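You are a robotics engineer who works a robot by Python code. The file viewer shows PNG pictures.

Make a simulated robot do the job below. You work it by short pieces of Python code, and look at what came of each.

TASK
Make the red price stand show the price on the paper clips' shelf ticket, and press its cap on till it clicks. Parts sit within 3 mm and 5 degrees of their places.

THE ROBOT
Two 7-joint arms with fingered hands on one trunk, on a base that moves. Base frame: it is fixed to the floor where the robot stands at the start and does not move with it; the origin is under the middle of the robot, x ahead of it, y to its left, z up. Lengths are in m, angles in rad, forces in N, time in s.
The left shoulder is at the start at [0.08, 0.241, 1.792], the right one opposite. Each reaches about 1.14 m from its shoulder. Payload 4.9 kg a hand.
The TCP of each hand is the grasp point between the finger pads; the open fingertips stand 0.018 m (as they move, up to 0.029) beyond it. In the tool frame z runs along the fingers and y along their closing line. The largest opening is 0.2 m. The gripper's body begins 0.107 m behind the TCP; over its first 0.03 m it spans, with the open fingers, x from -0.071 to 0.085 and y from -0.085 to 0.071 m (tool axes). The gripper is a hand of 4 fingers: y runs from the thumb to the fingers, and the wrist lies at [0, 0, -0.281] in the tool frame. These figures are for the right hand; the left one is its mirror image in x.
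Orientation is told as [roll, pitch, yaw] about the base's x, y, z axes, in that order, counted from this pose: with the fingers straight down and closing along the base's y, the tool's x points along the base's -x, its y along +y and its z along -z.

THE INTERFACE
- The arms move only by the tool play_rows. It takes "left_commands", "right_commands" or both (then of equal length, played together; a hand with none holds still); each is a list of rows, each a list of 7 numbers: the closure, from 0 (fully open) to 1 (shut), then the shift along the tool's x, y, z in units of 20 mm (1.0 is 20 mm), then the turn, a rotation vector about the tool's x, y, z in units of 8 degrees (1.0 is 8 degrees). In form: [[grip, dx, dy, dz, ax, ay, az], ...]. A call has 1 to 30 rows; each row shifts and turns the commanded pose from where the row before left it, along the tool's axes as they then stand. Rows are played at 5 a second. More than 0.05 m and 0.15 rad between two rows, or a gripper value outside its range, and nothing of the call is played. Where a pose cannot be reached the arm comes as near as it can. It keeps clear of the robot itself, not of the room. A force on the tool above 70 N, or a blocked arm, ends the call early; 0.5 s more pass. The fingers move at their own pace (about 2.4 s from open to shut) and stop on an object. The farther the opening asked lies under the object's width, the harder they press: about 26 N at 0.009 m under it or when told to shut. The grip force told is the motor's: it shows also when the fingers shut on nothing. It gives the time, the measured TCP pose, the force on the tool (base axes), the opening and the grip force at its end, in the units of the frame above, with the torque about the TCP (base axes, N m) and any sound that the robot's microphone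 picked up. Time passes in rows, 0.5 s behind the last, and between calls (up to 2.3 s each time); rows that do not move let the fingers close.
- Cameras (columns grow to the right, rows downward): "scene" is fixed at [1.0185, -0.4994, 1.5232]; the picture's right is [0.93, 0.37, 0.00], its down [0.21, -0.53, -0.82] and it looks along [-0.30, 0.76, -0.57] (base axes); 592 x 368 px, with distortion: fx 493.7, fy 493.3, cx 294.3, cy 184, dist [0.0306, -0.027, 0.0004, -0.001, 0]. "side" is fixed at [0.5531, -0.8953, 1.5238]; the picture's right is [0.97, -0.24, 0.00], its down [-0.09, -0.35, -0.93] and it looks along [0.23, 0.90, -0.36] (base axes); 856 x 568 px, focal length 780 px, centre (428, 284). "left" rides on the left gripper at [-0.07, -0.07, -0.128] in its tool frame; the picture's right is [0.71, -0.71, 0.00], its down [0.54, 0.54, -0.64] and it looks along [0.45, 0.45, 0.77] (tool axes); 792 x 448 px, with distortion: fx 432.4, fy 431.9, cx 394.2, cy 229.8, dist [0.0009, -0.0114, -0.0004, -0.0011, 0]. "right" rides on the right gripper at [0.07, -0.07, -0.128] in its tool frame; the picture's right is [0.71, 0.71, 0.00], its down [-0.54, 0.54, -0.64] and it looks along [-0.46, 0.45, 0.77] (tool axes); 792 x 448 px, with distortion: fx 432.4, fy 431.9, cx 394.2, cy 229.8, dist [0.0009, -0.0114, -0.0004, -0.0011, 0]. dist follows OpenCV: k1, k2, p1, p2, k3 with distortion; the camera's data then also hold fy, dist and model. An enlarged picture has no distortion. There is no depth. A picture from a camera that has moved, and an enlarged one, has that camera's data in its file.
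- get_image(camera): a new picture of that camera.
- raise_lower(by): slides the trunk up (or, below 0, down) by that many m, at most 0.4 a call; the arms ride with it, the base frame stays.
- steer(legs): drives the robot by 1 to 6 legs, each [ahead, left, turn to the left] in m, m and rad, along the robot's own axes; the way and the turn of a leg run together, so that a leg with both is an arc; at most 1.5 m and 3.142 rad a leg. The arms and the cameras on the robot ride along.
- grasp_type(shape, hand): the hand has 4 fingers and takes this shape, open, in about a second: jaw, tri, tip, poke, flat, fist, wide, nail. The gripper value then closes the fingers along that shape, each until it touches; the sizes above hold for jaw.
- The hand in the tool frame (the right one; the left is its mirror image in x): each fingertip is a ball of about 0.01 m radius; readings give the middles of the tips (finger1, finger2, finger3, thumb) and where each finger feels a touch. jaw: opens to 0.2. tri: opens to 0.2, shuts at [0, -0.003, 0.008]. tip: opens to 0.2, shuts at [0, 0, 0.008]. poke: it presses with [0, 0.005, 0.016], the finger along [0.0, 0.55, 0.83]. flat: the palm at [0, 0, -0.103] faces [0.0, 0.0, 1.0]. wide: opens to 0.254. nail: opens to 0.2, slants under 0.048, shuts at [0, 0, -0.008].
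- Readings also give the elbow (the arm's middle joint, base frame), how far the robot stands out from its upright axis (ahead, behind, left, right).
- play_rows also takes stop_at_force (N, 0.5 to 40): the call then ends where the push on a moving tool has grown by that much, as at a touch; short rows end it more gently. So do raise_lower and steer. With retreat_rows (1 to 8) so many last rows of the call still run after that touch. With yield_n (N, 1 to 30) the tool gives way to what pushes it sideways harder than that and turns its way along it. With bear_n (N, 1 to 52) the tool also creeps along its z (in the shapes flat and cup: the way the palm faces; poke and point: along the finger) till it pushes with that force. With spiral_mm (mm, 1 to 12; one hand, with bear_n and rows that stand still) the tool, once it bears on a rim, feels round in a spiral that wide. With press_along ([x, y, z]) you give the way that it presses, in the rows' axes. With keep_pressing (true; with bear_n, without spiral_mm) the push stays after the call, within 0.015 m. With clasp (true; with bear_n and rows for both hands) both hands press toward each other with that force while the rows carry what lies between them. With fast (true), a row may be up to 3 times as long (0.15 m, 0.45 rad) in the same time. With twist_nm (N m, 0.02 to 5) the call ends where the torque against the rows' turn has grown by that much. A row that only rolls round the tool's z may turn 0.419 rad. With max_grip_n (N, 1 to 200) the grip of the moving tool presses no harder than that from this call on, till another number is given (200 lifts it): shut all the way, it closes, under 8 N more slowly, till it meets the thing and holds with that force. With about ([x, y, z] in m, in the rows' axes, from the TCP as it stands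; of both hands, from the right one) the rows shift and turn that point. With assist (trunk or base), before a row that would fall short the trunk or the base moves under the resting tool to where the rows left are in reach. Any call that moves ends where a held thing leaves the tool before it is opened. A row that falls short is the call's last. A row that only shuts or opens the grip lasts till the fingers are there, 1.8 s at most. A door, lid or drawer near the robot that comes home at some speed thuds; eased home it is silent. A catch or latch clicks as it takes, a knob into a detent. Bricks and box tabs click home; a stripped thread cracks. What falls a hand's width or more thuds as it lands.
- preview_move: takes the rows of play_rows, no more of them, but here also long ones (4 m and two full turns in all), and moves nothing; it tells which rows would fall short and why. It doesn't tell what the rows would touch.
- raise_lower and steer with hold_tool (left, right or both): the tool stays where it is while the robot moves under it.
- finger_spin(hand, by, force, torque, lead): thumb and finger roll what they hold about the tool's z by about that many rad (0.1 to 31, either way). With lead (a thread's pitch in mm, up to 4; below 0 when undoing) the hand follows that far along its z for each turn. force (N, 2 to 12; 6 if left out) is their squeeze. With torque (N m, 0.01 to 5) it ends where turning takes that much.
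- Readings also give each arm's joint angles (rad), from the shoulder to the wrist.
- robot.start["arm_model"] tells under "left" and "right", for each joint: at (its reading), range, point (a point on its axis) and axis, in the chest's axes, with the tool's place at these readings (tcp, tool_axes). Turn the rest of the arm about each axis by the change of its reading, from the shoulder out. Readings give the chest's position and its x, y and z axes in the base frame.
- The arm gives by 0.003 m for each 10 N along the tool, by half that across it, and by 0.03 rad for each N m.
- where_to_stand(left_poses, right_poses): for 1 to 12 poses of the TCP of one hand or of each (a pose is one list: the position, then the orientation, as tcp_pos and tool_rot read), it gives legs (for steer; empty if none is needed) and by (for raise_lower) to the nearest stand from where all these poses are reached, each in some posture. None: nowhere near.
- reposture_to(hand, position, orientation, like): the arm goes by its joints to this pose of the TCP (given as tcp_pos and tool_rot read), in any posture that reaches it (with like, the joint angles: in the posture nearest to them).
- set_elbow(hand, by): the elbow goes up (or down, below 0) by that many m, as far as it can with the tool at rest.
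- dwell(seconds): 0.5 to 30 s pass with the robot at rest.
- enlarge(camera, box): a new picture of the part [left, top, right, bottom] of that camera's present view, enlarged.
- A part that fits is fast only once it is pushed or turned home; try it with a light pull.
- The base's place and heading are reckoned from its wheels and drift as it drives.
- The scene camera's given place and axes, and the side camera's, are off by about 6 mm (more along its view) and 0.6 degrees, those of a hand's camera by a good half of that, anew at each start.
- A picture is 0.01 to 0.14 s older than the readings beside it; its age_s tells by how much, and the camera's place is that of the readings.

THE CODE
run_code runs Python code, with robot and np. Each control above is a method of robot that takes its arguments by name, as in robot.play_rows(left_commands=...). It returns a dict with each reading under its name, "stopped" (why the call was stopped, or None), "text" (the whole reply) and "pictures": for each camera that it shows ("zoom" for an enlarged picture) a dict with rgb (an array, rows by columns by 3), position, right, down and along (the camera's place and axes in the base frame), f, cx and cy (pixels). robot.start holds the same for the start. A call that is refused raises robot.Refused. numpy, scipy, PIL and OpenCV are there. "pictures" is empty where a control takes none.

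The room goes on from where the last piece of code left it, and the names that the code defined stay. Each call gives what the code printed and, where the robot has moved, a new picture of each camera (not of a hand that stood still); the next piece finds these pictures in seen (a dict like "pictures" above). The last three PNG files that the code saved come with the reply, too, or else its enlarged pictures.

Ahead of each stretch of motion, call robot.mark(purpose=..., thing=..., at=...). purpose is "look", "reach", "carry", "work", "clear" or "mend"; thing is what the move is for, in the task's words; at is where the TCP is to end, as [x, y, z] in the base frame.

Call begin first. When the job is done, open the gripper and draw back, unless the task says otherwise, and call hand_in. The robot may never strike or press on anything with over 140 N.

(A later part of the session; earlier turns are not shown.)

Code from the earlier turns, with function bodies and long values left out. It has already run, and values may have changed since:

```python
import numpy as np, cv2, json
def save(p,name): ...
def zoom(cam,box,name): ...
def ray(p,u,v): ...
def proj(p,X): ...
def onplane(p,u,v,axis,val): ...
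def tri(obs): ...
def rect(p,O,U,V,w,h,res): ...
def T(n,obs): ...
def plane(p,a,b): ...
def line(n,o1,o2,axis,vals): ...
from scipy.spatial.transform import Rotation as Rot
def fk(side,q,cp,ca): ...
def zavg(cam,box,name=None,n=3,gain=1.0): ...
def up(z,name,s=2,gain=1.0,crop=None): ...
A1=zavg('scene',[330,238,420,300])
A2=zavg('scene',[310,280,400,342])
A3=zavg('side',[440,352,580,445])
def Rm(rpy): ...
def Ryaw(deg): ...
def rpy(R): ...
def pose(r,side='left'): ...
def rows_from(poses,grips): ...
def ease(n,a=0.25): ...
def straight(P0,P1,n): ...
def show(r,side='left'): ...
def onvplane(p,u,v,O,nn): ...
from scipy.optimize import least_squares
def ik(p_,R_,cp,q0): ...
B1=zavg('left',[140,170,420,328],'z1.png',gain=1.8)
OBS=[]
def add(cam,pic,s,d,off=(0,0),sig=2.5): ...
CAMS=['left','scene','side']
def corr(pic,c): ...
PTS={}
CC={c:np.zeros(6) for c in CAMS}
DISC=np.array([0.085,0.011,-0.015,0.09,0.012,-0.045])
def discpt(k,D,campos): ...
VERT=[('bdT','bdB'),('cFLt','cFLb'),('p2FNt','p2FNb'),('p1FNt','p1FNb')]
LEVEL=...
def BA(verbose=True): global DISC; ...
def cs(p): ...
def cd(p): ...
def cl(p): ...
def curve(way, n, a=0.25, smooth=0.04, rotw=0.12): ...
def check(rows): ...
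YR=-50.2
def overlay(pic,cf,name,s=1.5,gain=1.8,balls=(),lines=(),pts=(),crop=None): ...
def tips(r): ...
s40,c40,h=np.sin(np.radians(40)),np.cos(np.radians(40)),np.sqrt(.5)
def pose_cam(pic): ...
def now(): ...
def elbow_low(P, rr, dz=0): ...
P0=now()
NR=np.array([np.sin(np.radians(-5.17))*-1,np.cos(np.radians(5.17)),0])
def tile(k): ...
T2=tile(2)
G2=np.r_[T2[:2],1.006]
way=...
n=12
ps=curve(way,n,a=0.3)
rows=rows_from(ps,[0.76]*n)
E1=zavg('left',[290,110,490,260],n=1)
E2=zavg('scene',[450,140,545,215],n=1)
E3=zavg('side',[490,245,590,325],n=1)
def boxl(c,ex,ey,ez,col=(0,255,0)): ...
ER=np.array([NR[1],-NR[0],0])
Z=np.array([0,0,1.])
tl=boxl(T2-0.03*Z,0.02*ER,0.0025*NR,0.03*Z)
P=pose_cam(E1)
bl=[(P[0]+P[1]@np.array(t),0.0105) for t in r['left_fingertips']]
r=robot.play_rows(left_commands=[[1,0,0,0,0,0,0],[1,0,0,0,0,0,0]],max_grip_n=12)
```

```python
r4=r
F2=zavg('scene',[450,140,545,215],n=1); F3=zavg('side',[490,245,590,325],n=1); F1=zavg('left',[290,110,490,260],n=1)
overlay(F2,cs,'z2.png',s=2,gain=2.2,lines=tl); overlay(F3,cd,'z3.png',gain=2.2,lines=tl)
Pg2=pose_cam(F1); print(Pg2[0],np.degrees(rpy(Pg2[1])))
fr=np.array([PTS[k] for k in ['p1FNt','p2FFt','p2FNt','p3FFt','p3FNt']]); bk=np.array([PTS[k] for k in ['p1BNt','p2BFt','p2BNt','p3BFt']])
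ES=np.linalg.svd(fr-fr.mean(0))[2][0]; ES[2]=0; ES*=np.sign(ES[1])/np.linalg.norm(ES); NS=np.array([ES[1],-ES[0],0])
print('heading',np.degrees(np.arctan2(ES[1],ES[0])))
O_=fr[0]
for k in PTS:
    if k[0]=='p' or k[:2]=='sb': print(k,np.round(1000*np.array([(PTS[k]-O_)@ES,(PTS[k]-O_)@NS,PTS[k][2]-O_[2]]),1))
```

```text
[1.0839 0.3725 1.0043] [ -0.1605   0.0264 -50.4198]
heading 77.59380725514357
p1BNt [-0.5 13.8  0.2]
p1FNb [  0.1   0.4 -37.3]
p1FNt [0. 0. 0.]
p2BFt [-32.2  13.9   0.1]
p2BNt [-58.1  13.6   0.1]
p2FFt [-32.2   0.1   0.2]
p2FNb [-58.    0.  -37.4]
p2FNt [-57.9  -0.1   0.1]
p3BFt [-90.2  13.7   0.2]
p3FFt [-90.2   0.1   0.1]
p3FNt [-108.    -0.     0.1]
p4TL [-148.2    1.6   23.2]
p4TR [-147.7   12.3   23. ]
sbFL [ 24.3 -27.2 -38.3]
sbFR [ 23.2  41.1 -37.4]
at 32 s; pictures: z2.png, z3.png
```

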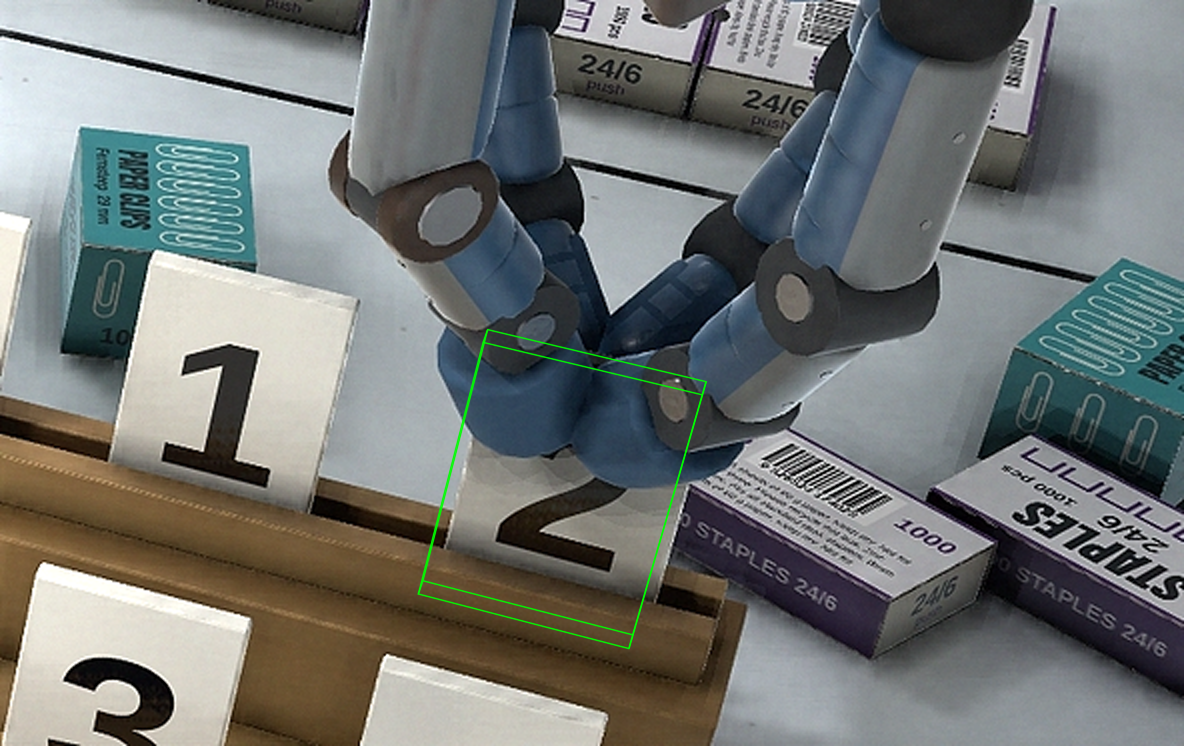

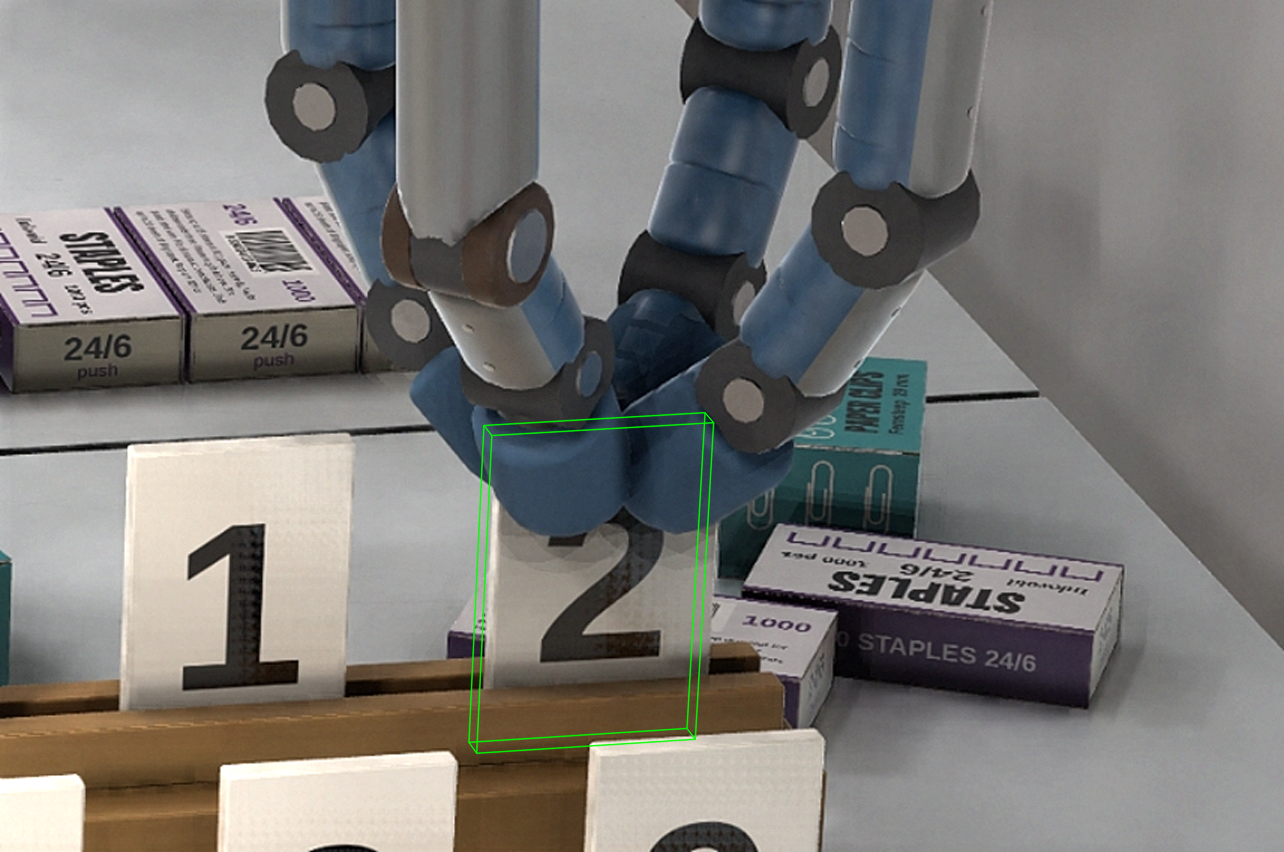

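```python
SL=[O_+ES*s_+NS*0.0069 for s_ in (-0.0161,-0.0741,-0.1241)]; print(SL)
YS=-147.6
tgt=np.r_[(SL[0]-0.0016*NS+0.0018*ES)[:2],1.026]
def carry_way(P0,tgt,zt):
    return [P0,(np.array([P0[0][0]-0.012,P0[0][1]-0.05,zt]),Ryaw(-60)),(np.array([0.99,0.19,zt]),Ryaw(-120)),(np.r_[tgt[:2]+[0.006,0.002],zt-0.002],Ryaw(YS)),(tgt,Ryaw(YS))]
Pt=(Pg2[0]+[0,0,0.037],Pg2[1])
n=20; ps=curve(carry_way(Pt,tgt,1.041),n,a=0.22); print(check(rows_from(ps,[1]*n)))
for p_ in ps: print(p_[0],round(np.degrees(rpy(p_[1])[2])),elbow_low(p_,r,0.037))
robot.mark(purpose='carry',thing='digit tile 2',at=tgt.tolist())
r=robot.raise_lower(by=0.037); show(r)
P=now(); print('cam pose',P[0],np.degrees(rpy(P[1])))
```

```text
[array([0.9224, 0.12  , 0.9581]), array([0.91  , 0.0634, 0.9581]), array([0.8992, 0.0145, 0.9581])]
(np.float64(0.023397046582666975), np.float64(0.14074372867156568))
[1.0839 0.3725 1.0413] -50 (array([0.6714, 0.3704, 1.2954]), np.float64(-1.7383077437657237))
[1.0834 0.3699 1.0413] -51 (array([0.6709, 0.3693, 1.2949]), np.float64(-1.7393368148295874))
[1.0819 0.362  1.0412] -52 (array([0.6694, 0.3658, 1.2934]), np.float64(-1.7423759507092922))
[1.0791 0.349  1.0411] -54 (array([0.6668, 0.3602, 1.2909]), np.float64(-1.7473974481777421))
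[1.0748 0.3318 1.041 ] -58 (array([0.6628, 0.3528, 1.2874]), np.float64(-1.7548058835642184))
[1.0683 0.3125 1.041 ] -63 (array([0.6574, 0.3447, 1.2828]), np.float64(-1.7657023286551214))
[1.0606 0.2947 1.041 ] -69 (array([0.6512, 0.3375, 1.2778]), np.float64(-1.7777564732127835))
[1.052  0.2779 1.041 ] -76 (array([0.6444, 0.3308, 1.2725]), np.float64(-1.7905372712210978))
[1.0426 0.2619 1.041 ] -84 (array([0.6371, 0.3247, 1.2671]), np.float64(-1.8037477720770743))
[1.0324 0.2464 1.041 ] -91 (array([0.6293, 0.319 , 1.2616]), np.float64(-1.8170901550746106))
[1.0217 0.2313 1.041 ] -99 (array([0.6213, 0.3136, 1.2562]), np.float64(-1.8302742696839598))
[1.0104 0.2164 1.041 ] -107 (array([0.6131, 0.3085, 1.251 ]), np.float64(-1.8430221085229528))
[0.9989 0.2014 1.041 ] -115 (array([0.6049, 0.3035, 1.2461]), np.float64(-1.8550691224702054))
[0.987  0.1861 1.041 ] -122 (array([0.5968, 0.2986, 1.2416]), np.float64(-1.8662462892988245))
[0.9733 0.1688 1.0409] -130 (array([0.5877, 0.2932, 1.2368]), np.float64(-1.8778009286869222))
[0.9581 0.1509 1.0406] -138 (array([0.5779, 0.2879, 1.232 ]), np.float64(-1.8891389789329929))
[0.9431 0.1355 1.0401] -144 (array([0.5682, 0.2838, 1.2273]), np.float64(-1.8994063455785057))
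[0.9323 0.1269 1.0395] -147 (array([0.5609, 0.2821, 1.2237]), np.float64(-1.9066176991995638))
[0.9257 0.1235 1.0376] -148 (array([0.5559, 0.282 , 1.2211]), np.float64(-1.908611107963912))
[0.9223 0.1224 1.029 ] -148 (array([0.5518, 0.2829, 1.2188]), np.float64(-1.8928904981545807))
[0.9213 0.1221 1.026 ] -148 (array([0.5504, 0.2832, 1.2181]), np.float64(-1.8873145674898593))
stopped None t 32.9
  tcp_pos [1.085, 0.3717, 1.0408]
  tool_rot [-0.001, 0.0, -0.878]
  contact_force [0.5, -0.7, 0.8]
  moment [0.0, -0.04, 0.0]
  grip_width 0.0071
  gripper_force 12.2
  fingertips [[-0.0114, 0.0, 0.0068], [0.002, 0.013, 0.0068], [0.014, 0.0018, 0.0068], [-0.0002, -0.0108, 0.0085]]
  joint angles [0.106, 0.686, 0.18, 1.08, -0.115, -1.756, 0.621]
  elbow [0.6704, 0.3495, 1.29]
  chest [0.2341, 0.1492, 1.6076] base [0.2297, 0.1486, -0.197]
  > left_touch: [[-0.0069, 0.0021, 0.0073], [-0.0024, 0.0081, 0.0073], [0.0092, -0.0028, 0.0071], [0.0019, -0.0063, 0.0074]]
  > stops so far: 2
cam pose [1.0835 0.3741 1.0408] [  0.0464  -0.0104 -50.4678]
at 33 s; pictures: scene, right, left, side
```

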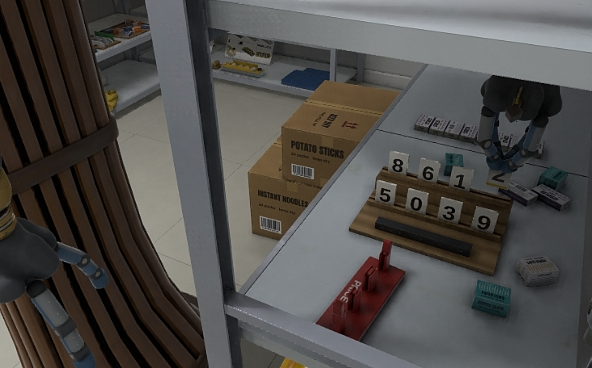

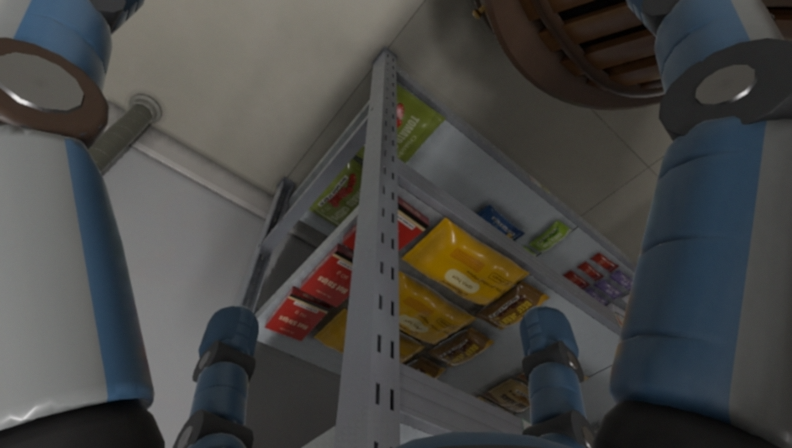

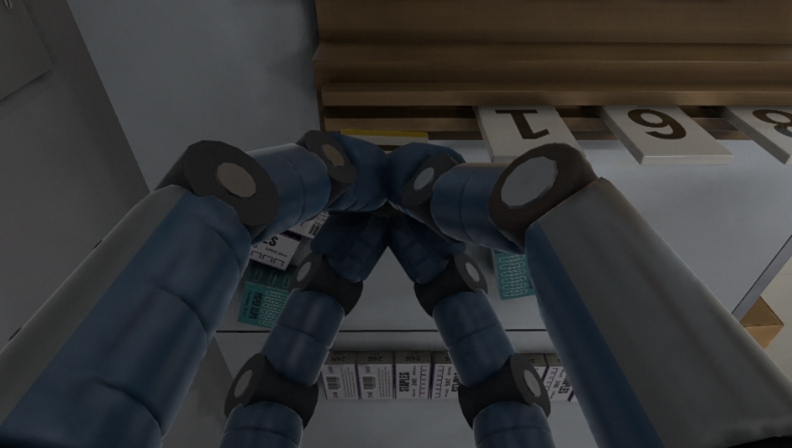

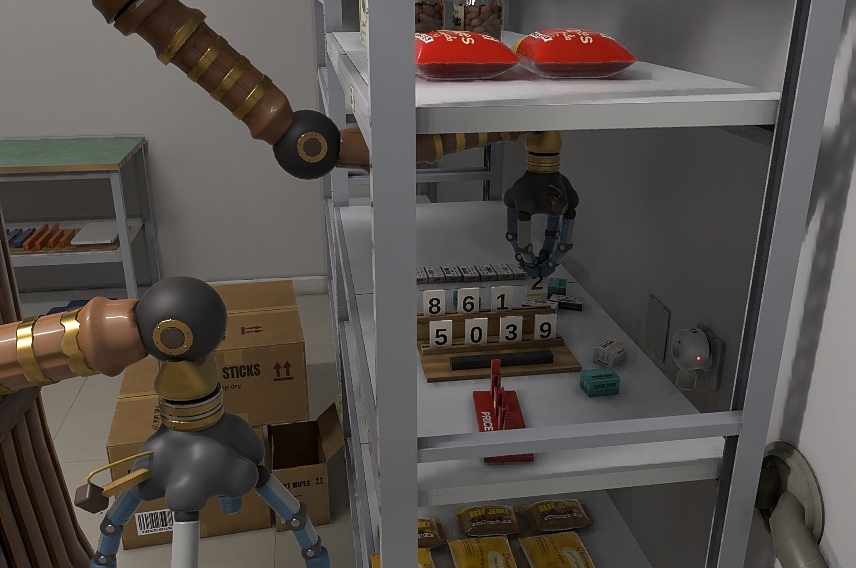

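```python
r5=r
G1=zavg('left',[315,100,460,180],n=1); G2_=zavg('scene',[460,140,550,200],n=1); G3=zavg('side',[490,245,590,325],n=1)
tl2=boxl(T2-0.03*Z+0.0023*ER+0.037*Z,0.02*ER,0.0025*NR,0.03*Z)
overlay(G1,cl,'z1.png',gain=2.5,lines=tl2);overlay(G2_,cs,'z2.png',s=2,gain=2.5,lines=tl2); overlay(G3,cd,'z3.png',gain=2.5,lines=tl2)
```

```text
at 33 s; pictures: z1.png, z2.png, z3.png
```

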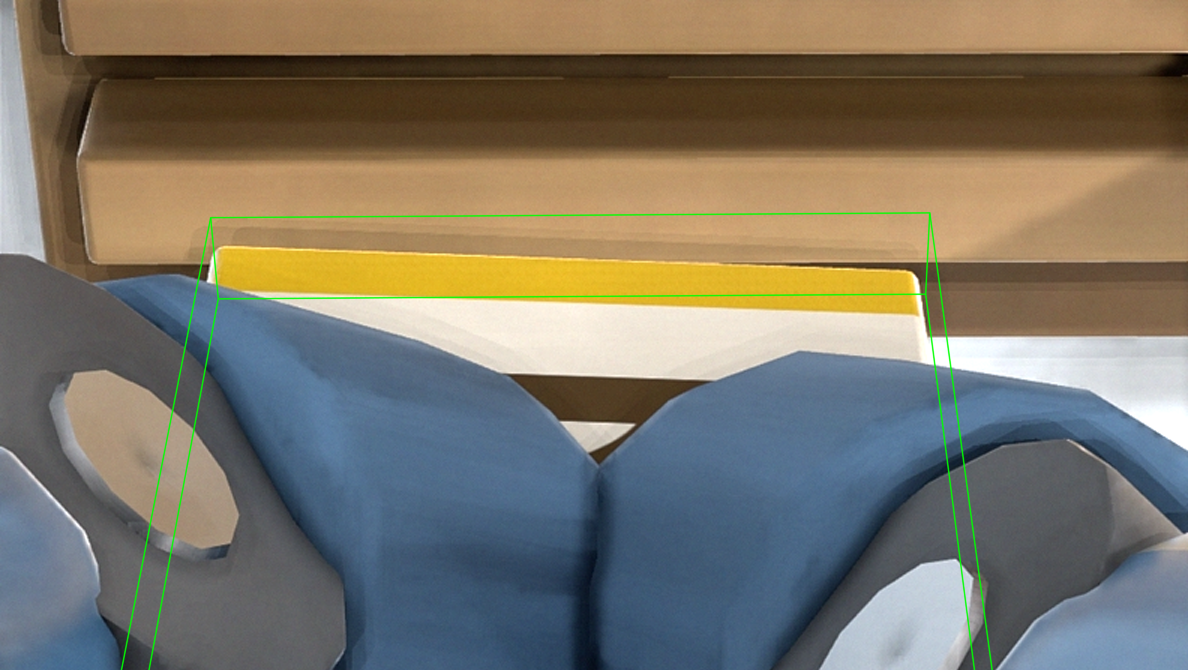

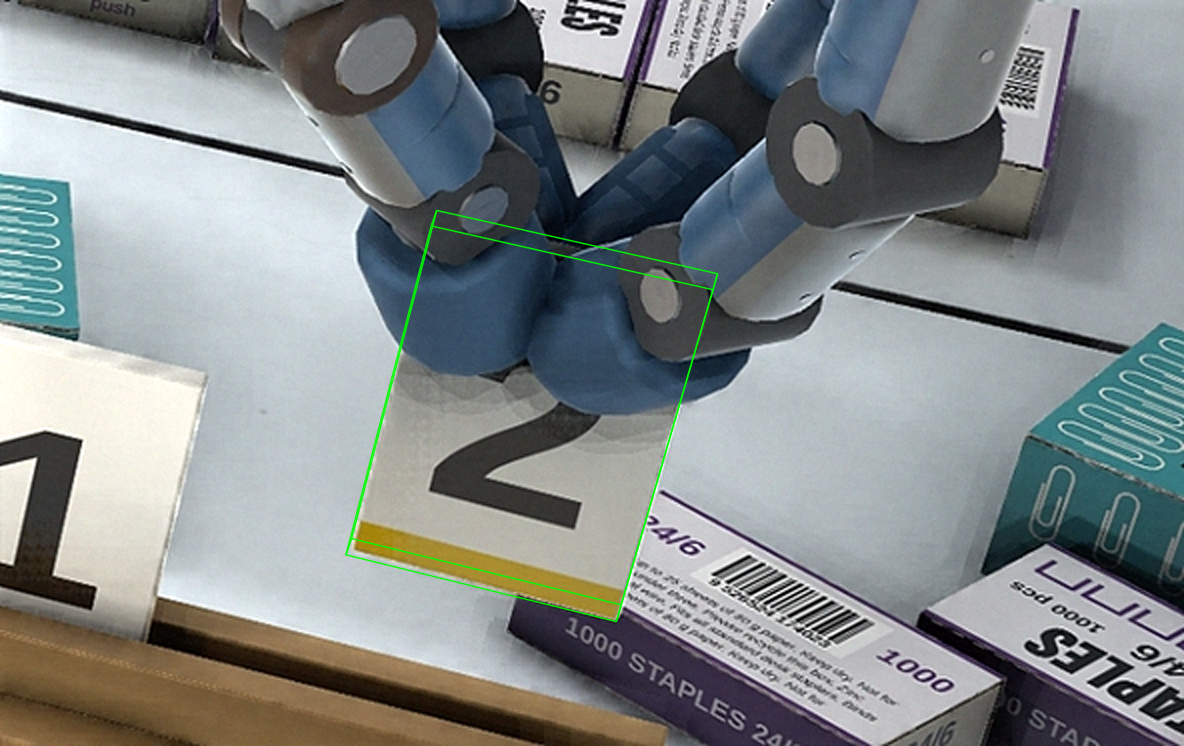

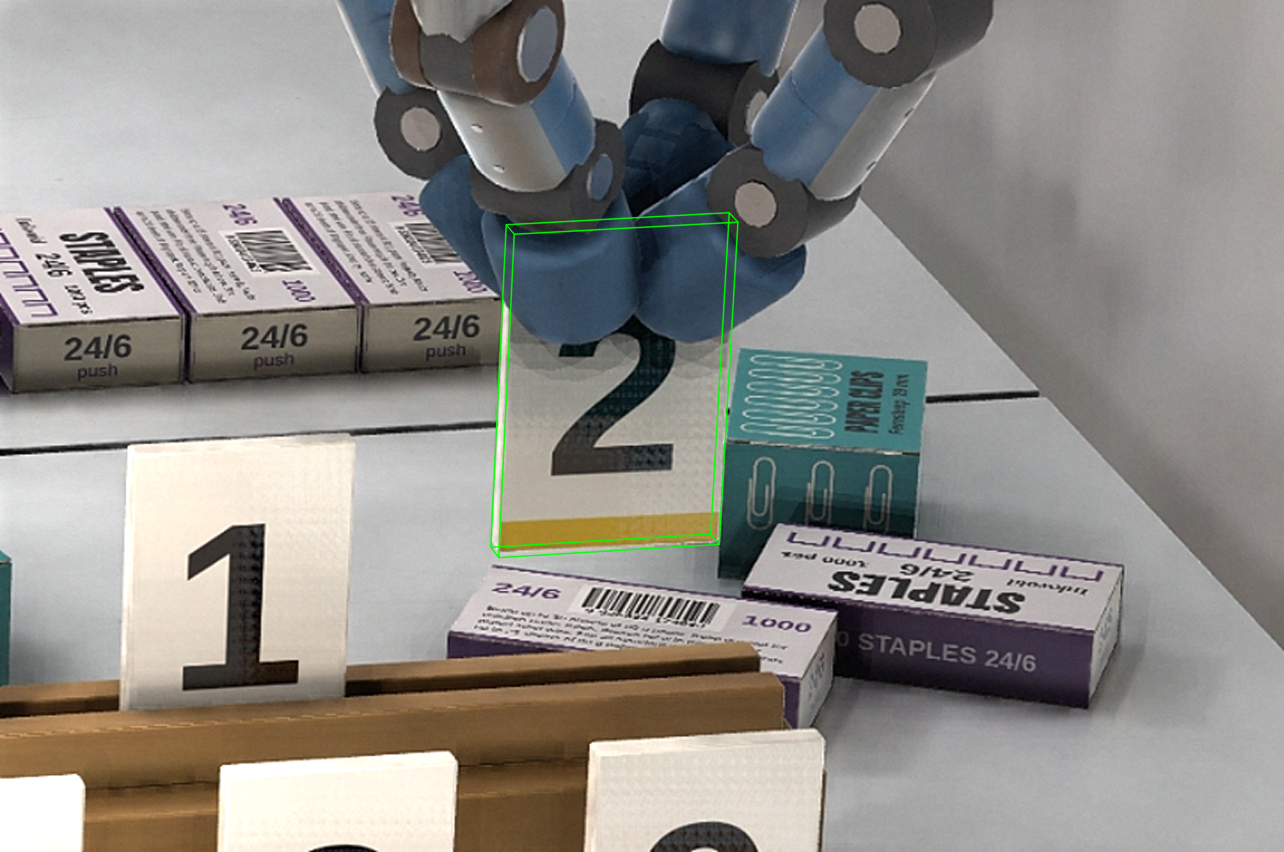

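```python
def pk(pic,cf,s,u,v): return (cf(pic),(u+.5)/s-.5,(v+.5)/s-.5)
a=T('sBL',[pk(G1,cl,1.5,916,271),pk(G2_,cs,2,354,549),pk(G3,cd,1.5,500,551)])
b=T('sBR',[pk(G1,cl,1.5,217,247),pk(G2_,cs,2,615,617),pk(G3,cd,1.5,716,541)])
c=T('sTL',[pk(G1,cl,1.5,919,315),pk(G2_,cs,2,361,521),pk(G3,cd,1.5,502,522)])
print('heading',np.degrees(np.arctan2((b-a)[1],(b-a)[0])),'len',np.linalg.norm(b-a))
P0=pose_cam(G1)
hd=np.degrees(np.arctan2((b-a)[1],(b-a)[0]))
foot=(a+b)/2+0.0025*NR
ft=P0[1].T@(foot-P0[0]); print('foot in tool',ft,'normal',ft@[h,h,0],'width',ft@[h,-h,0])
YS2=np.degrees(rpy(P0[1])[2])+(-102.41-hd); print(YS2)
tgt=np.r_[(SL[0]-Ryaw(YS2)@ft)[:2],1.024]; print(tgt)
YS=YS2
n=20; ps=curve(carry_way(P0,tgt,1.041),n,a=0.22); rows=rows_from(ps,[1]*n); print(check(rows))
pv=robot.preview_move(left_commands=rows)['text']; print(pv)
if pv.startswith('every') and abs(YS2+145)<2.5:
    robot.mark(purpose='carry',thing='digit tile 2',at=tgt.tolist())
    r=robot.play_rows(left_commands=rows); show(r)
    P=now(); print('cam pose',P[0],np.degrees(rpy(P[1])),'err',P[0]-tgt)
```

```text
sBL [1.0667 0.3761 0.9862] [0.0005 0.0004 0.0004]
sBR [1.1053 0.371  0.9864] [0.0001 0.0002 0.0002]
sTL [1.0667 0.3759 0.9917] [0.0004 0.0005 0.0004]
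heading -7.608996208390499 len 0.038988408229630775
foot in tool [-0.0003  0.0033  0.0546] normal 0.0021664460709213598 width -0.00253687373321511
-145.26878028418304
[0.9208 0.1229 1.024 ]
(np.float64(0.024285341455006392), np.float64(0.13946990110310606))
every row is in reach
left fingertips at the last pose, as now bent (base frame): [[0.913, 0.114, 1.019], [0.932, 0.111, 1.019], [0.936, 0.127, 1.019], [0.917, 0.13, 1.018]]
stopped None t 38.2
  tcp_pos [0.9234, 0.121, 1.0245]
  tool_rot [0.003, -0.003, -2.527]
  contact_force [0.3, 0.1, 0.0]
  moment [-0.04, 0.01, -0.01]
  grip_width 0.0067
  gripper_force 12.2
  fingertips [[-0.0114, -0.0011, 0.0071], [0.0006, 0.0128, 0.0082], [0.0151, 0.0016, 0.0085], [-0.0002, -0.0108, 0.0085]]
  joint angles [-0.063, 0.408, -0.209, 1.496, 0.089, -1.892, -0.476]
  elbow [0.5607, 0.3079, 1.2125]
  chest [0.2321, 0.1469, 1.6082] base [0.2297, 0.1486, -0.197]
  > left_touch: [[-0.0067, 0.0016, 0.0074], [-0.0031, 0.008, 0.0084], [0.0092, -0.0032, 0.0078], [0.0025, -0.0055, 0.0078]]
  > stops so far: 2
cam pose [0.9231 0.1201 1.0251] [   0.0675   -0.0533 -144.7165] err [ 0.0023 -0.0028  0.0011]
at 38 s; pictures: scene, left, side
```

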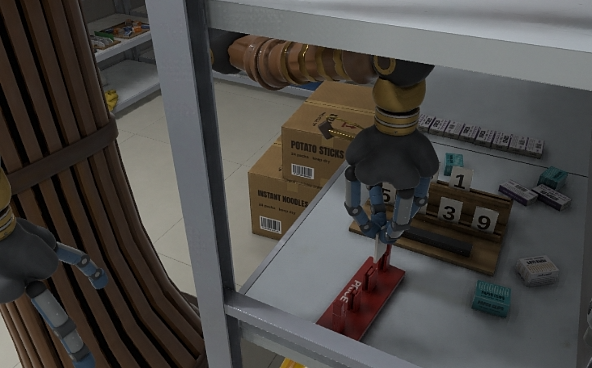

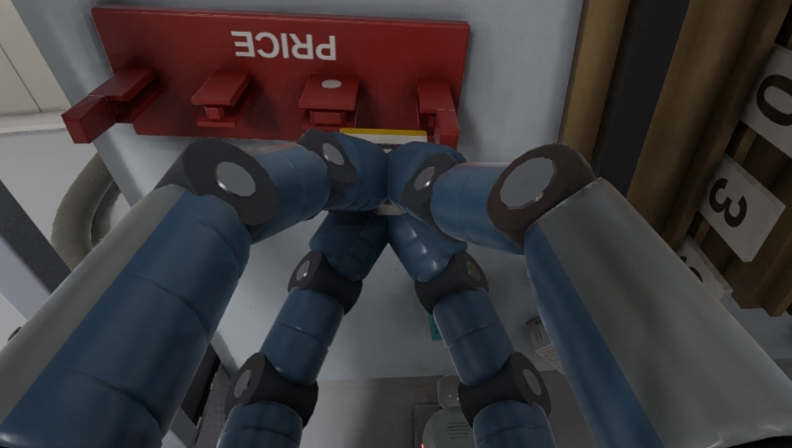

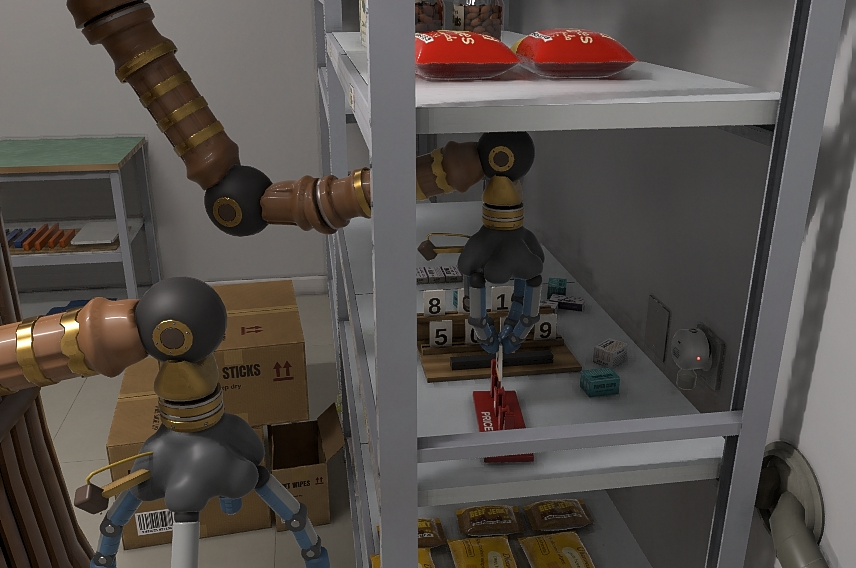

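```python
r6=r
J1=zavg('left',[285,60,485,173],n=1); up(J1,'z1.png',1.75,2.0)
J2=zavg('scene',[335,225,425,285],n=1); up(J2,'z2.png',2,2.0)
J3=zavg('side',[430,335,570,428],n=1); up(J3,'z3.png',2,1.8,crop=[200,0,650,568])
J4=zavg('left',[50,0,300,145],n=1); J5=zavg('left',[260,0,500,136],n=1)
```

```text
at 38 s; pictures: z1.png, z2.png, z3.png
```

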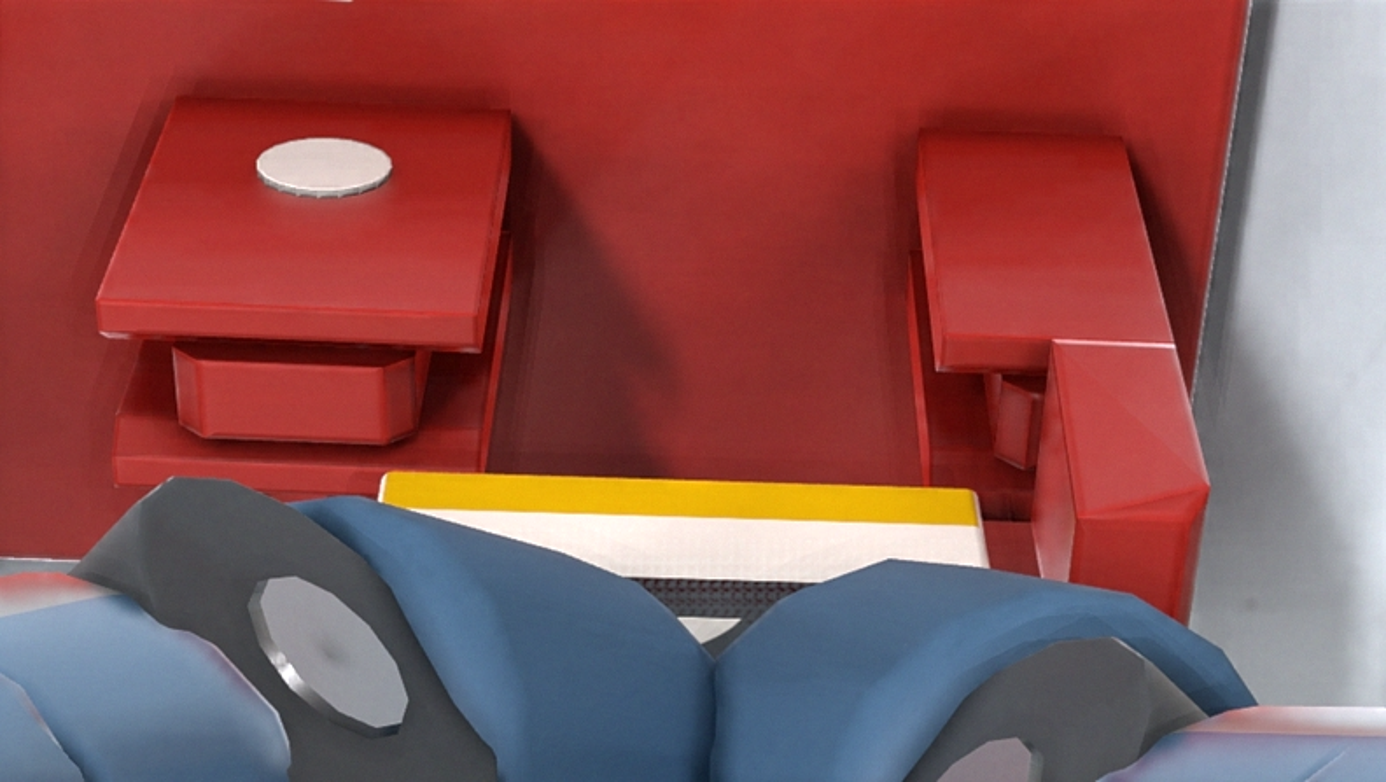

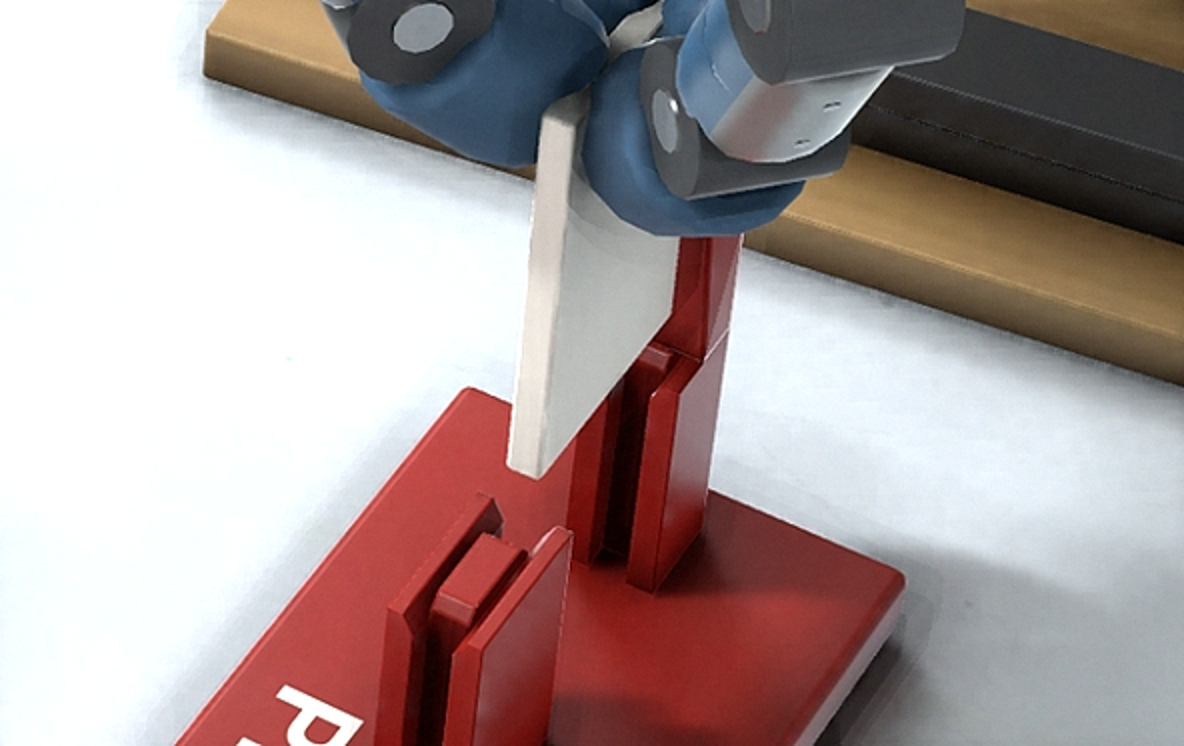

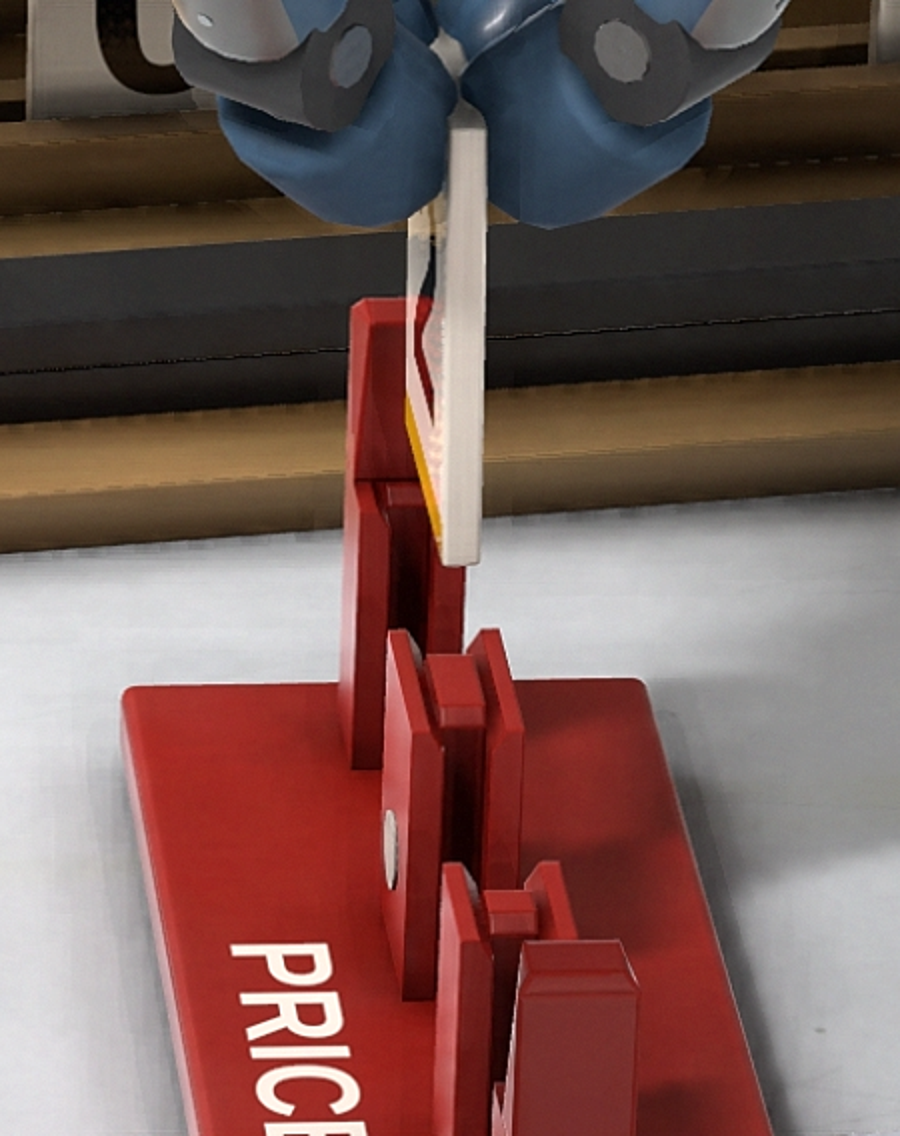

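```python
up(J4,'z1.png',1.75,2.2); up(J5,'z2.png',1.75,2.2)
for D_,ks in [(J1,['p1FNt','p1BNt','p1FNb','p2FFt','p2FNt','p2BFt','p2BNt','p2FNb']),(J4,['p3FFt','p3FNt','p3BFt','p4TL','p4TR']),(J5,['sbFL','p1FNb','p2FNb'])]:
    print({k:np.round(proj(cl(D_),PTS[k])[0]*1.75).tolist() for k in ks})
```

```text
{'p1FNt': [961.0, 313.0], 'p1BNt': [937.0, 497.0], 'p1FNb': [936.0, 113.0], 'p2FFt': [489.0, 295.0], 'p2FNt': [109.0, 276.0], 'p2BFt': [491.0, 480.0], 'p2BNt': [124.0, 462.0], 'p2FNb': [187.0, 74.0]}
{'p3FFt': [996.0, 526.0], 'p3FNt': [790.0, 517.0], 'p3BFt': [1025.0, 670.0], 'p4TL': [177.0, 633.0], 'p4TR': [241.0, 754.0]}
{'sbFL': [1225.0, 136.0], 'p1FNb': [923.0, 439.0], 'p2FNb': [301.0, 407.0]}
at 38 s; pictures: z1.png, z2.png
```

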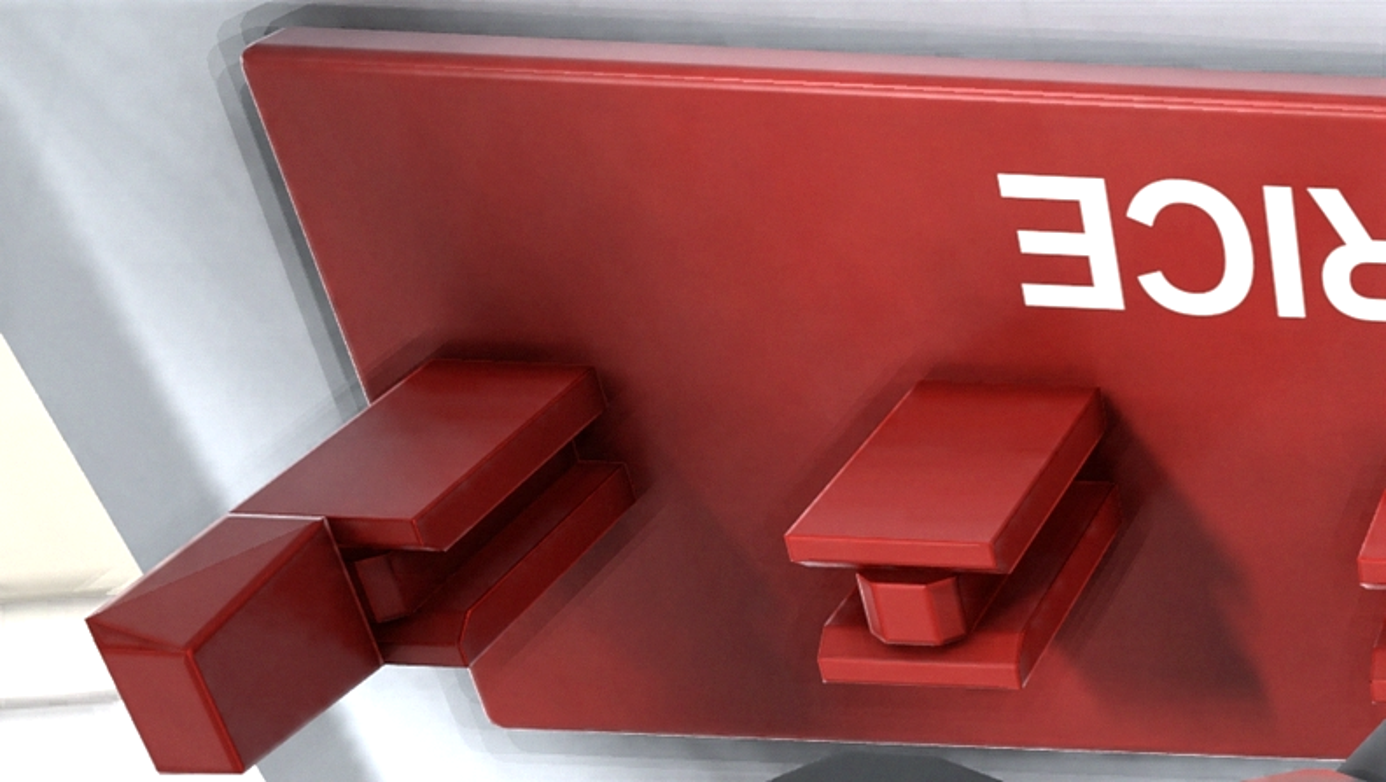

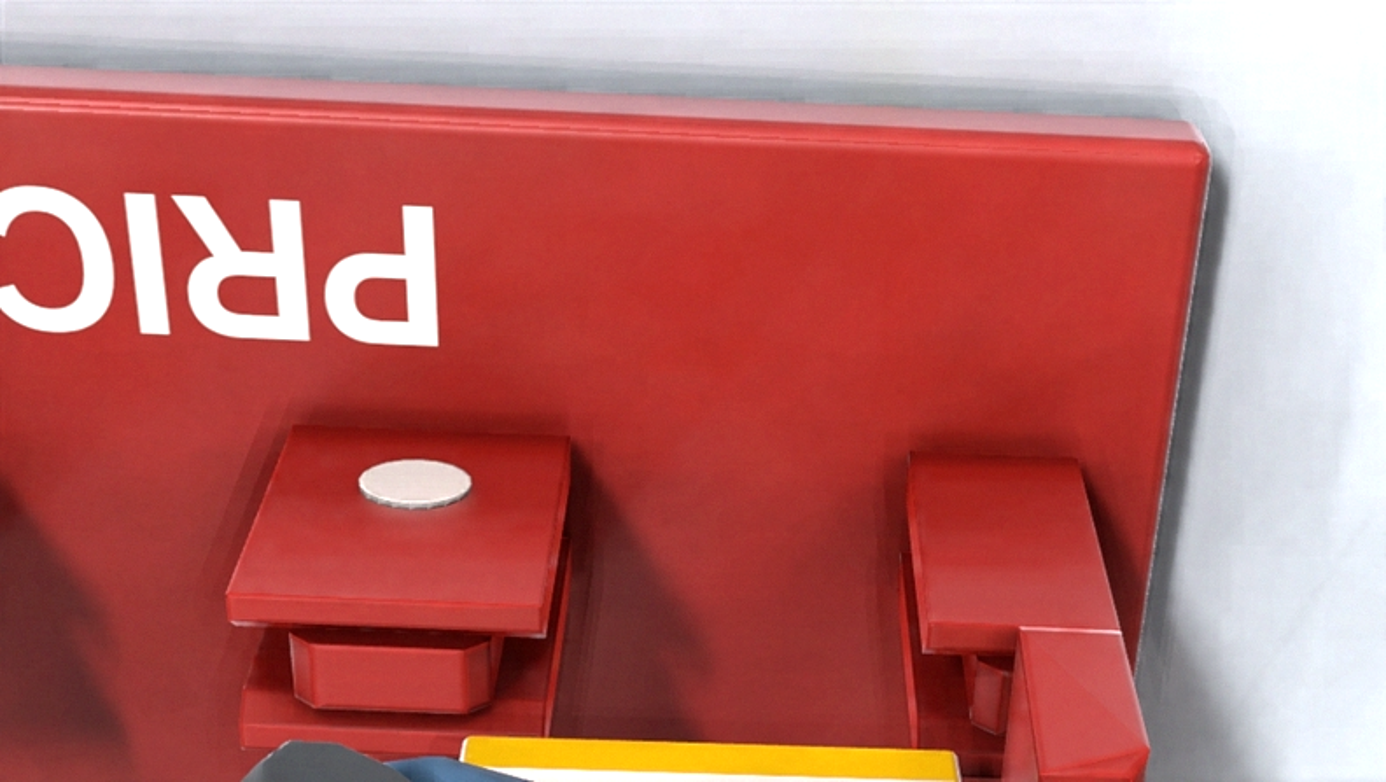

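```python
add('left',J1,1.75,{'p1FNt':(943,335),'p1FNb':(920,128),'p2FFt':(478,317),'p2FNt':(97,299),'p2BNt':(113,484),'p2FNb':(177,97)},sig=3)
add('left',J4,1.75,{'p3FFt':(993,544),'p3FNt':(785,536),'p3BFt':(1021,689),'p4TL':(191,652),'p4TR':(243,773),'p4FFt':(416,519),'p4BFt':(468,667),'p4Fo':(230,514),'Eb':(997,173),'Et':(1125,309)},sig=3)
add('left',J5,1.75,{'sbFL':(1208,153),'Pb':(433,206),'Pt':(440,347)},sig=3)
add('scene',A2,2,{'p4Fo':(321,400),'p4BFt':(484,366),'Eb':(409,239),'Pb':(594,1)},sig=2.5)
add('scene',A1,2,{'Pb':(356,506),'Pt':(432,540)},sig=2.5)
add('side',A3,2,{'Pb':(208,736),'Pt':(305,735),'Eb':(247,960)},off=(150,0),sig=2.5)
import inspect
HPC={}
def BA(verbose=True,poses_sd=(0.0008,0.0015)):
    global DISC
    names=sorted({o[2] for o in OBS if o[2][0]!='F'})
    for k in names:
        if k not in PTS:
            ob=[(corr(o[1],CC[o[0]]),o[3],o[4]) for o in OBS if o[2]==k]
            PTS[k]=tri(ob)[0] if len(ob)>1 else onplane(*ob[0],2,0.958)
    pics={}
    for o in OBS: pics.setdefault(id(o[1]),(o[0],o[1],[]))[2].append(o)
    hp=sorted({tuple(np.round(p['position'],4)) for c,p,_ in pics.values() if c=='left'})
    def unpack(x):
        cc={c:x[6*i:6*i+6] for i,c in enumerate(CAMS)}; D=x[18:24]
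        P={k:x[24+3*i:27+3*i] for i,k in enumerate(names)}; j=24+3*len(names)
        return cc,D,P,{h_:x[j+6*i:j+6*i+6] for i,h_ in enumerate(hp)}
    def f(x,info=False):
        cc,D,P,HP=unpack(x); res=[]; inf=[]
        for c,pic,obs in pics.values():
            q=corr(pic,cc[c]+HP[tuple(np.round(pic['position'],4))]) if c=='left' else corr(pic,cc[c])
            # finger discs ride with the hand: use the first pose's own correction
            k1=tuple(np.round(B1['position'],4)); a_=corr(B1,cc['left']); b_=corr(B1,cc['left']+HP[k1])
            Ra=np.array([a_['right'],a_['down'],a_['along']]).T; Rb=np.array([b_['right'],b_['down'],b_['along']]).T
            X=np.array([b_['position']+Rb@Ra.T@(discpt(o[2],D,q['position'])-a_['position']) if o[2][0]=='F' else P[o[2]] for o in obs])
            e=(proj(q,X)-np.array([[o[3],o[4]] for o in obs]))/np.array([o[5] for o in obs])[:,None]
            res.append(e.ravel()); inf+=[(c,o[2],ee) for o,ee in zip(obs,e)]
        if info: return inf
        res.append(cc['left']/np.array([.003,.003,.003,.005,.005,.005]))
        for c in ['scene','side']: res.append(cc[c]/np.array([.008,.008,.01,.01,.01,.01]))
        for h_ in hp: res.append(HP[h_]/np.array([poses_sd[0]]*3+[poses_sd[1]]*3))
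        for a,b in VERT: res.append((P[a]-P[b])[:2]/0.0004)
        for g in LEVEL:
            z=np.array([P[k][2] for k in g]); res.append((z-z.mean())/0.0003)
        return np.concatenate(res)
    x0=np.r_[np.concatenate([CC[c] for c in CAMS]),DISC,np.concatenate([PTS[k] for k in names]),np.concatenate([HPC.get(h_,np.zeros(6)) for h_ in hp])]
    s=least_squares(f,x0,loss='soft_l1',f_scale=2,x_scale=0.001,max_nfev=12)
    cc,DISC,P,HP=unpack(s.x); CC.update(cc); PTS.update(P); HPC.update(HP)
    sd=np.sqrt(np.diag(np.linalg.pinv(s.jac.T@s.jac)))
    print('cost',s.cost,'n',len(s.fun)-len(s.x))
    for i,c in enumerate(CAMS): print(c,CC[c],'sd',sd[6*i:6*i+6])
    for h_ in hp: print(np.array(h_),HP[h_])
    print([(c,k,np.round(e,1).tolist()) for c,k,e in f(s.x,True) if np.abs(e).max()>2.5])
LEVEL[3]=LEVEL[3]+('p4FFt','p4BFt'); LEVEL.append(('Eb','Et','Pb','Pt'))
BA()
def clp(p): return corr(p,CC['left']+HPC.get(tuple(np.round(p['position'],4)),np.zeros(6)))
def standframe():
    global ES,NS,O_
    fr=np.array([PTS[k] for k in ['p1FNt','p2FFt','p2FNt','p3FFt','p3FNt','p4FFt']])
    ES=np.linalg.svd(fr-fr.mean(0))[2][0]; ES[2]=0; ES*=np.sign(ES[1])/np.linalg.norm(ES); NS=np.array([ES[1],-ES[0],0]); O_=fr[0]
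    print('heading',np.degrees(np.arctan2(ES[1],ES[0])),O_)
def sf(X): return np.round(1000*np.array([(X-O_)@ES,(X-O_)@NS,X[2]-O_[2]]),1)
standframe()
for k in PTS:
    if k[0]=='p' or k[:2]=='sb' or k in('Pb',): print(k,sf(PTS[k]))
def fit_tile(obs,p0,hd0):
    # obs: (corrected pic,u,v,model point, sigma px); model axes: right, back, up
    Rb=Rot.from_euler('z',hd0,degrees=True).as_matrix()
    def f(x):
        R_=Rot.from_rotvec(x[3:]).as_matrix()@Rb
        return np.concatenate([(proj(q,x[:3]+R_@np.array(m)/1000)[0]-[u,v])/sg for q,u,v,m,sg in obs])
    s=least_squares(f,np.r_[p0,0,0,0],x_scale=[.001]*3+[.01]*3)
    R_=Rot.from_rotvec(s.x[3:]).as_matrix()@Rb
    print('res',np.round(s.fun,1))
    return s.x[:3],R_
def ob(pic,cf,s,lst,off=(0,0),sg=2.5):
    return [(cf(pic),(u+.5)/s-.5+off[0],(v+.5)/s-.5+off[1],m,sg/s) for u,v,m in lst]
def report(pt,Rt):
    Rs=np.array([-ES,NS,Z]).T
    print('foot',sf(pt),'top',sf(pt+Rt@[0,0,0.06]),'rot about (-ES,NS,Z) deg',np.degrees(Rot.from_matrix(Rs.T@Rt).as_rotvec()))
obs=ob(J1,clp,1.75,[(386,472,(19.5,-2.5,.5)),(973,490,(-19.5,-2.5,.5)),(977,526,(-19.5,-2.5,6))])+\
    ob(J2,cs,2,[(508,467,(19.8,-2.4,.2)),(538,479,(19.8,2.3,.1)),(671,315,(-19.8,2.5,.2)),(543,113,(19.8,-2.4,59.8)),(575,124,(19.8,2.4,59.8))])+\
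    ob(J3,cd,2,[(442,564,(19.8,-2.4,.1)),(479,564,(19.8,2.4,.1)),(407,430,(-19.8,-2.5,.2)),(450,127,(20,-2.4,59.7)),(486,127,(20,2.4,59.7))],off=(200,0))
pt,Rt=fit_tile(obs,np.array([0.924,0.118,0.97]),-102.4); report(pt,Rt)
```

```text
cost 358.56241303822713 n 205
left [ 0.0017  0.003   0.0043 -0.0058  0.0021  0.0028] sd [0.0005 0.0022 0.0026 0.0023 0.0024 0.0017]
scene [ 0.0049 -0.0094 -0.0025  0.0063 -0.0067  0.0018] sd [0.002  0.0033 0.0039 0.0024 0.0022 0.002 ]
side [-0.0001 -0.0011  0.0036  0.0078  0.0031  0.0007] sd [0.0028 0.0038 0.0054 0.0022 0.0021 0.0017]
[0.813  0.1811 1.1208] [-0.     -0.      0.0003  0.0004  0.0001 -0.0002]
[0.8251 0.1371 1.1534] [ 0.0006 -0.0007 -0.0011  0.0002 -0.      0.0002]
[1.0004 0.1889 1.1496] [-0.0002  0.0004 -0.0001 -0.0003 -0.0001  0.0001]
[('left', 'F2m', [-0.3, 3.9])]
heading 77.67706731266514 [0.9192 0.1368 0.9584]
p1BNt [-0.1 13.8  0.1]
p1FNb [  0.1   0.2 -37.4]
p1FNt [0. 0. 0.]
p2BFt [-31.8  13.8   0. ]
p2BNt [-58.   13.6   0.2]
p2FFt [-31.9   0.1   0.1]
p2FNb [-57.9  -0.  -37.3]
p2FNt [-57.8  -0.1   0.1]
p3BFt [-90.   13.7   0.2]
p3FFt [-89.9  -0.   -0. ]
p3FNt [-107.8   -0.1    0.1]
p4TL [-147.3    1.5   22.7]
p4TR [-147.4   12.2   22.9]
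sbFL [ 24.3 -27.2 -38.3]
sbFR [ 23.6  41.1 -37.6]
Pb [-44.  -20.1 -36.8]
p4BFt [-139.9   13.8    0.1]
p4FFt [-139.8    0.1   -0.2]
p4Fo [-155.6    0.     0.1]
res [ 0.4 -0.5 -0.7 -0.4  0.3  0.5 -0.8  0.4  0.2  1.2  0.5  0.4 -0.4 -0.6
  0.7  0.3  0.2  1.1  0.9  0.6 -1.  -1.9 -0.8 -0.5  0.5 -1. ]
foot [-17.8   8.1  11.5] top [-16.6   6.9  71.4] rot about (-ES,NS,Z) deg [ 1.1264 -1.0676 -0.0239]
at 38 s; pictures: none, as the robot has not moved
```

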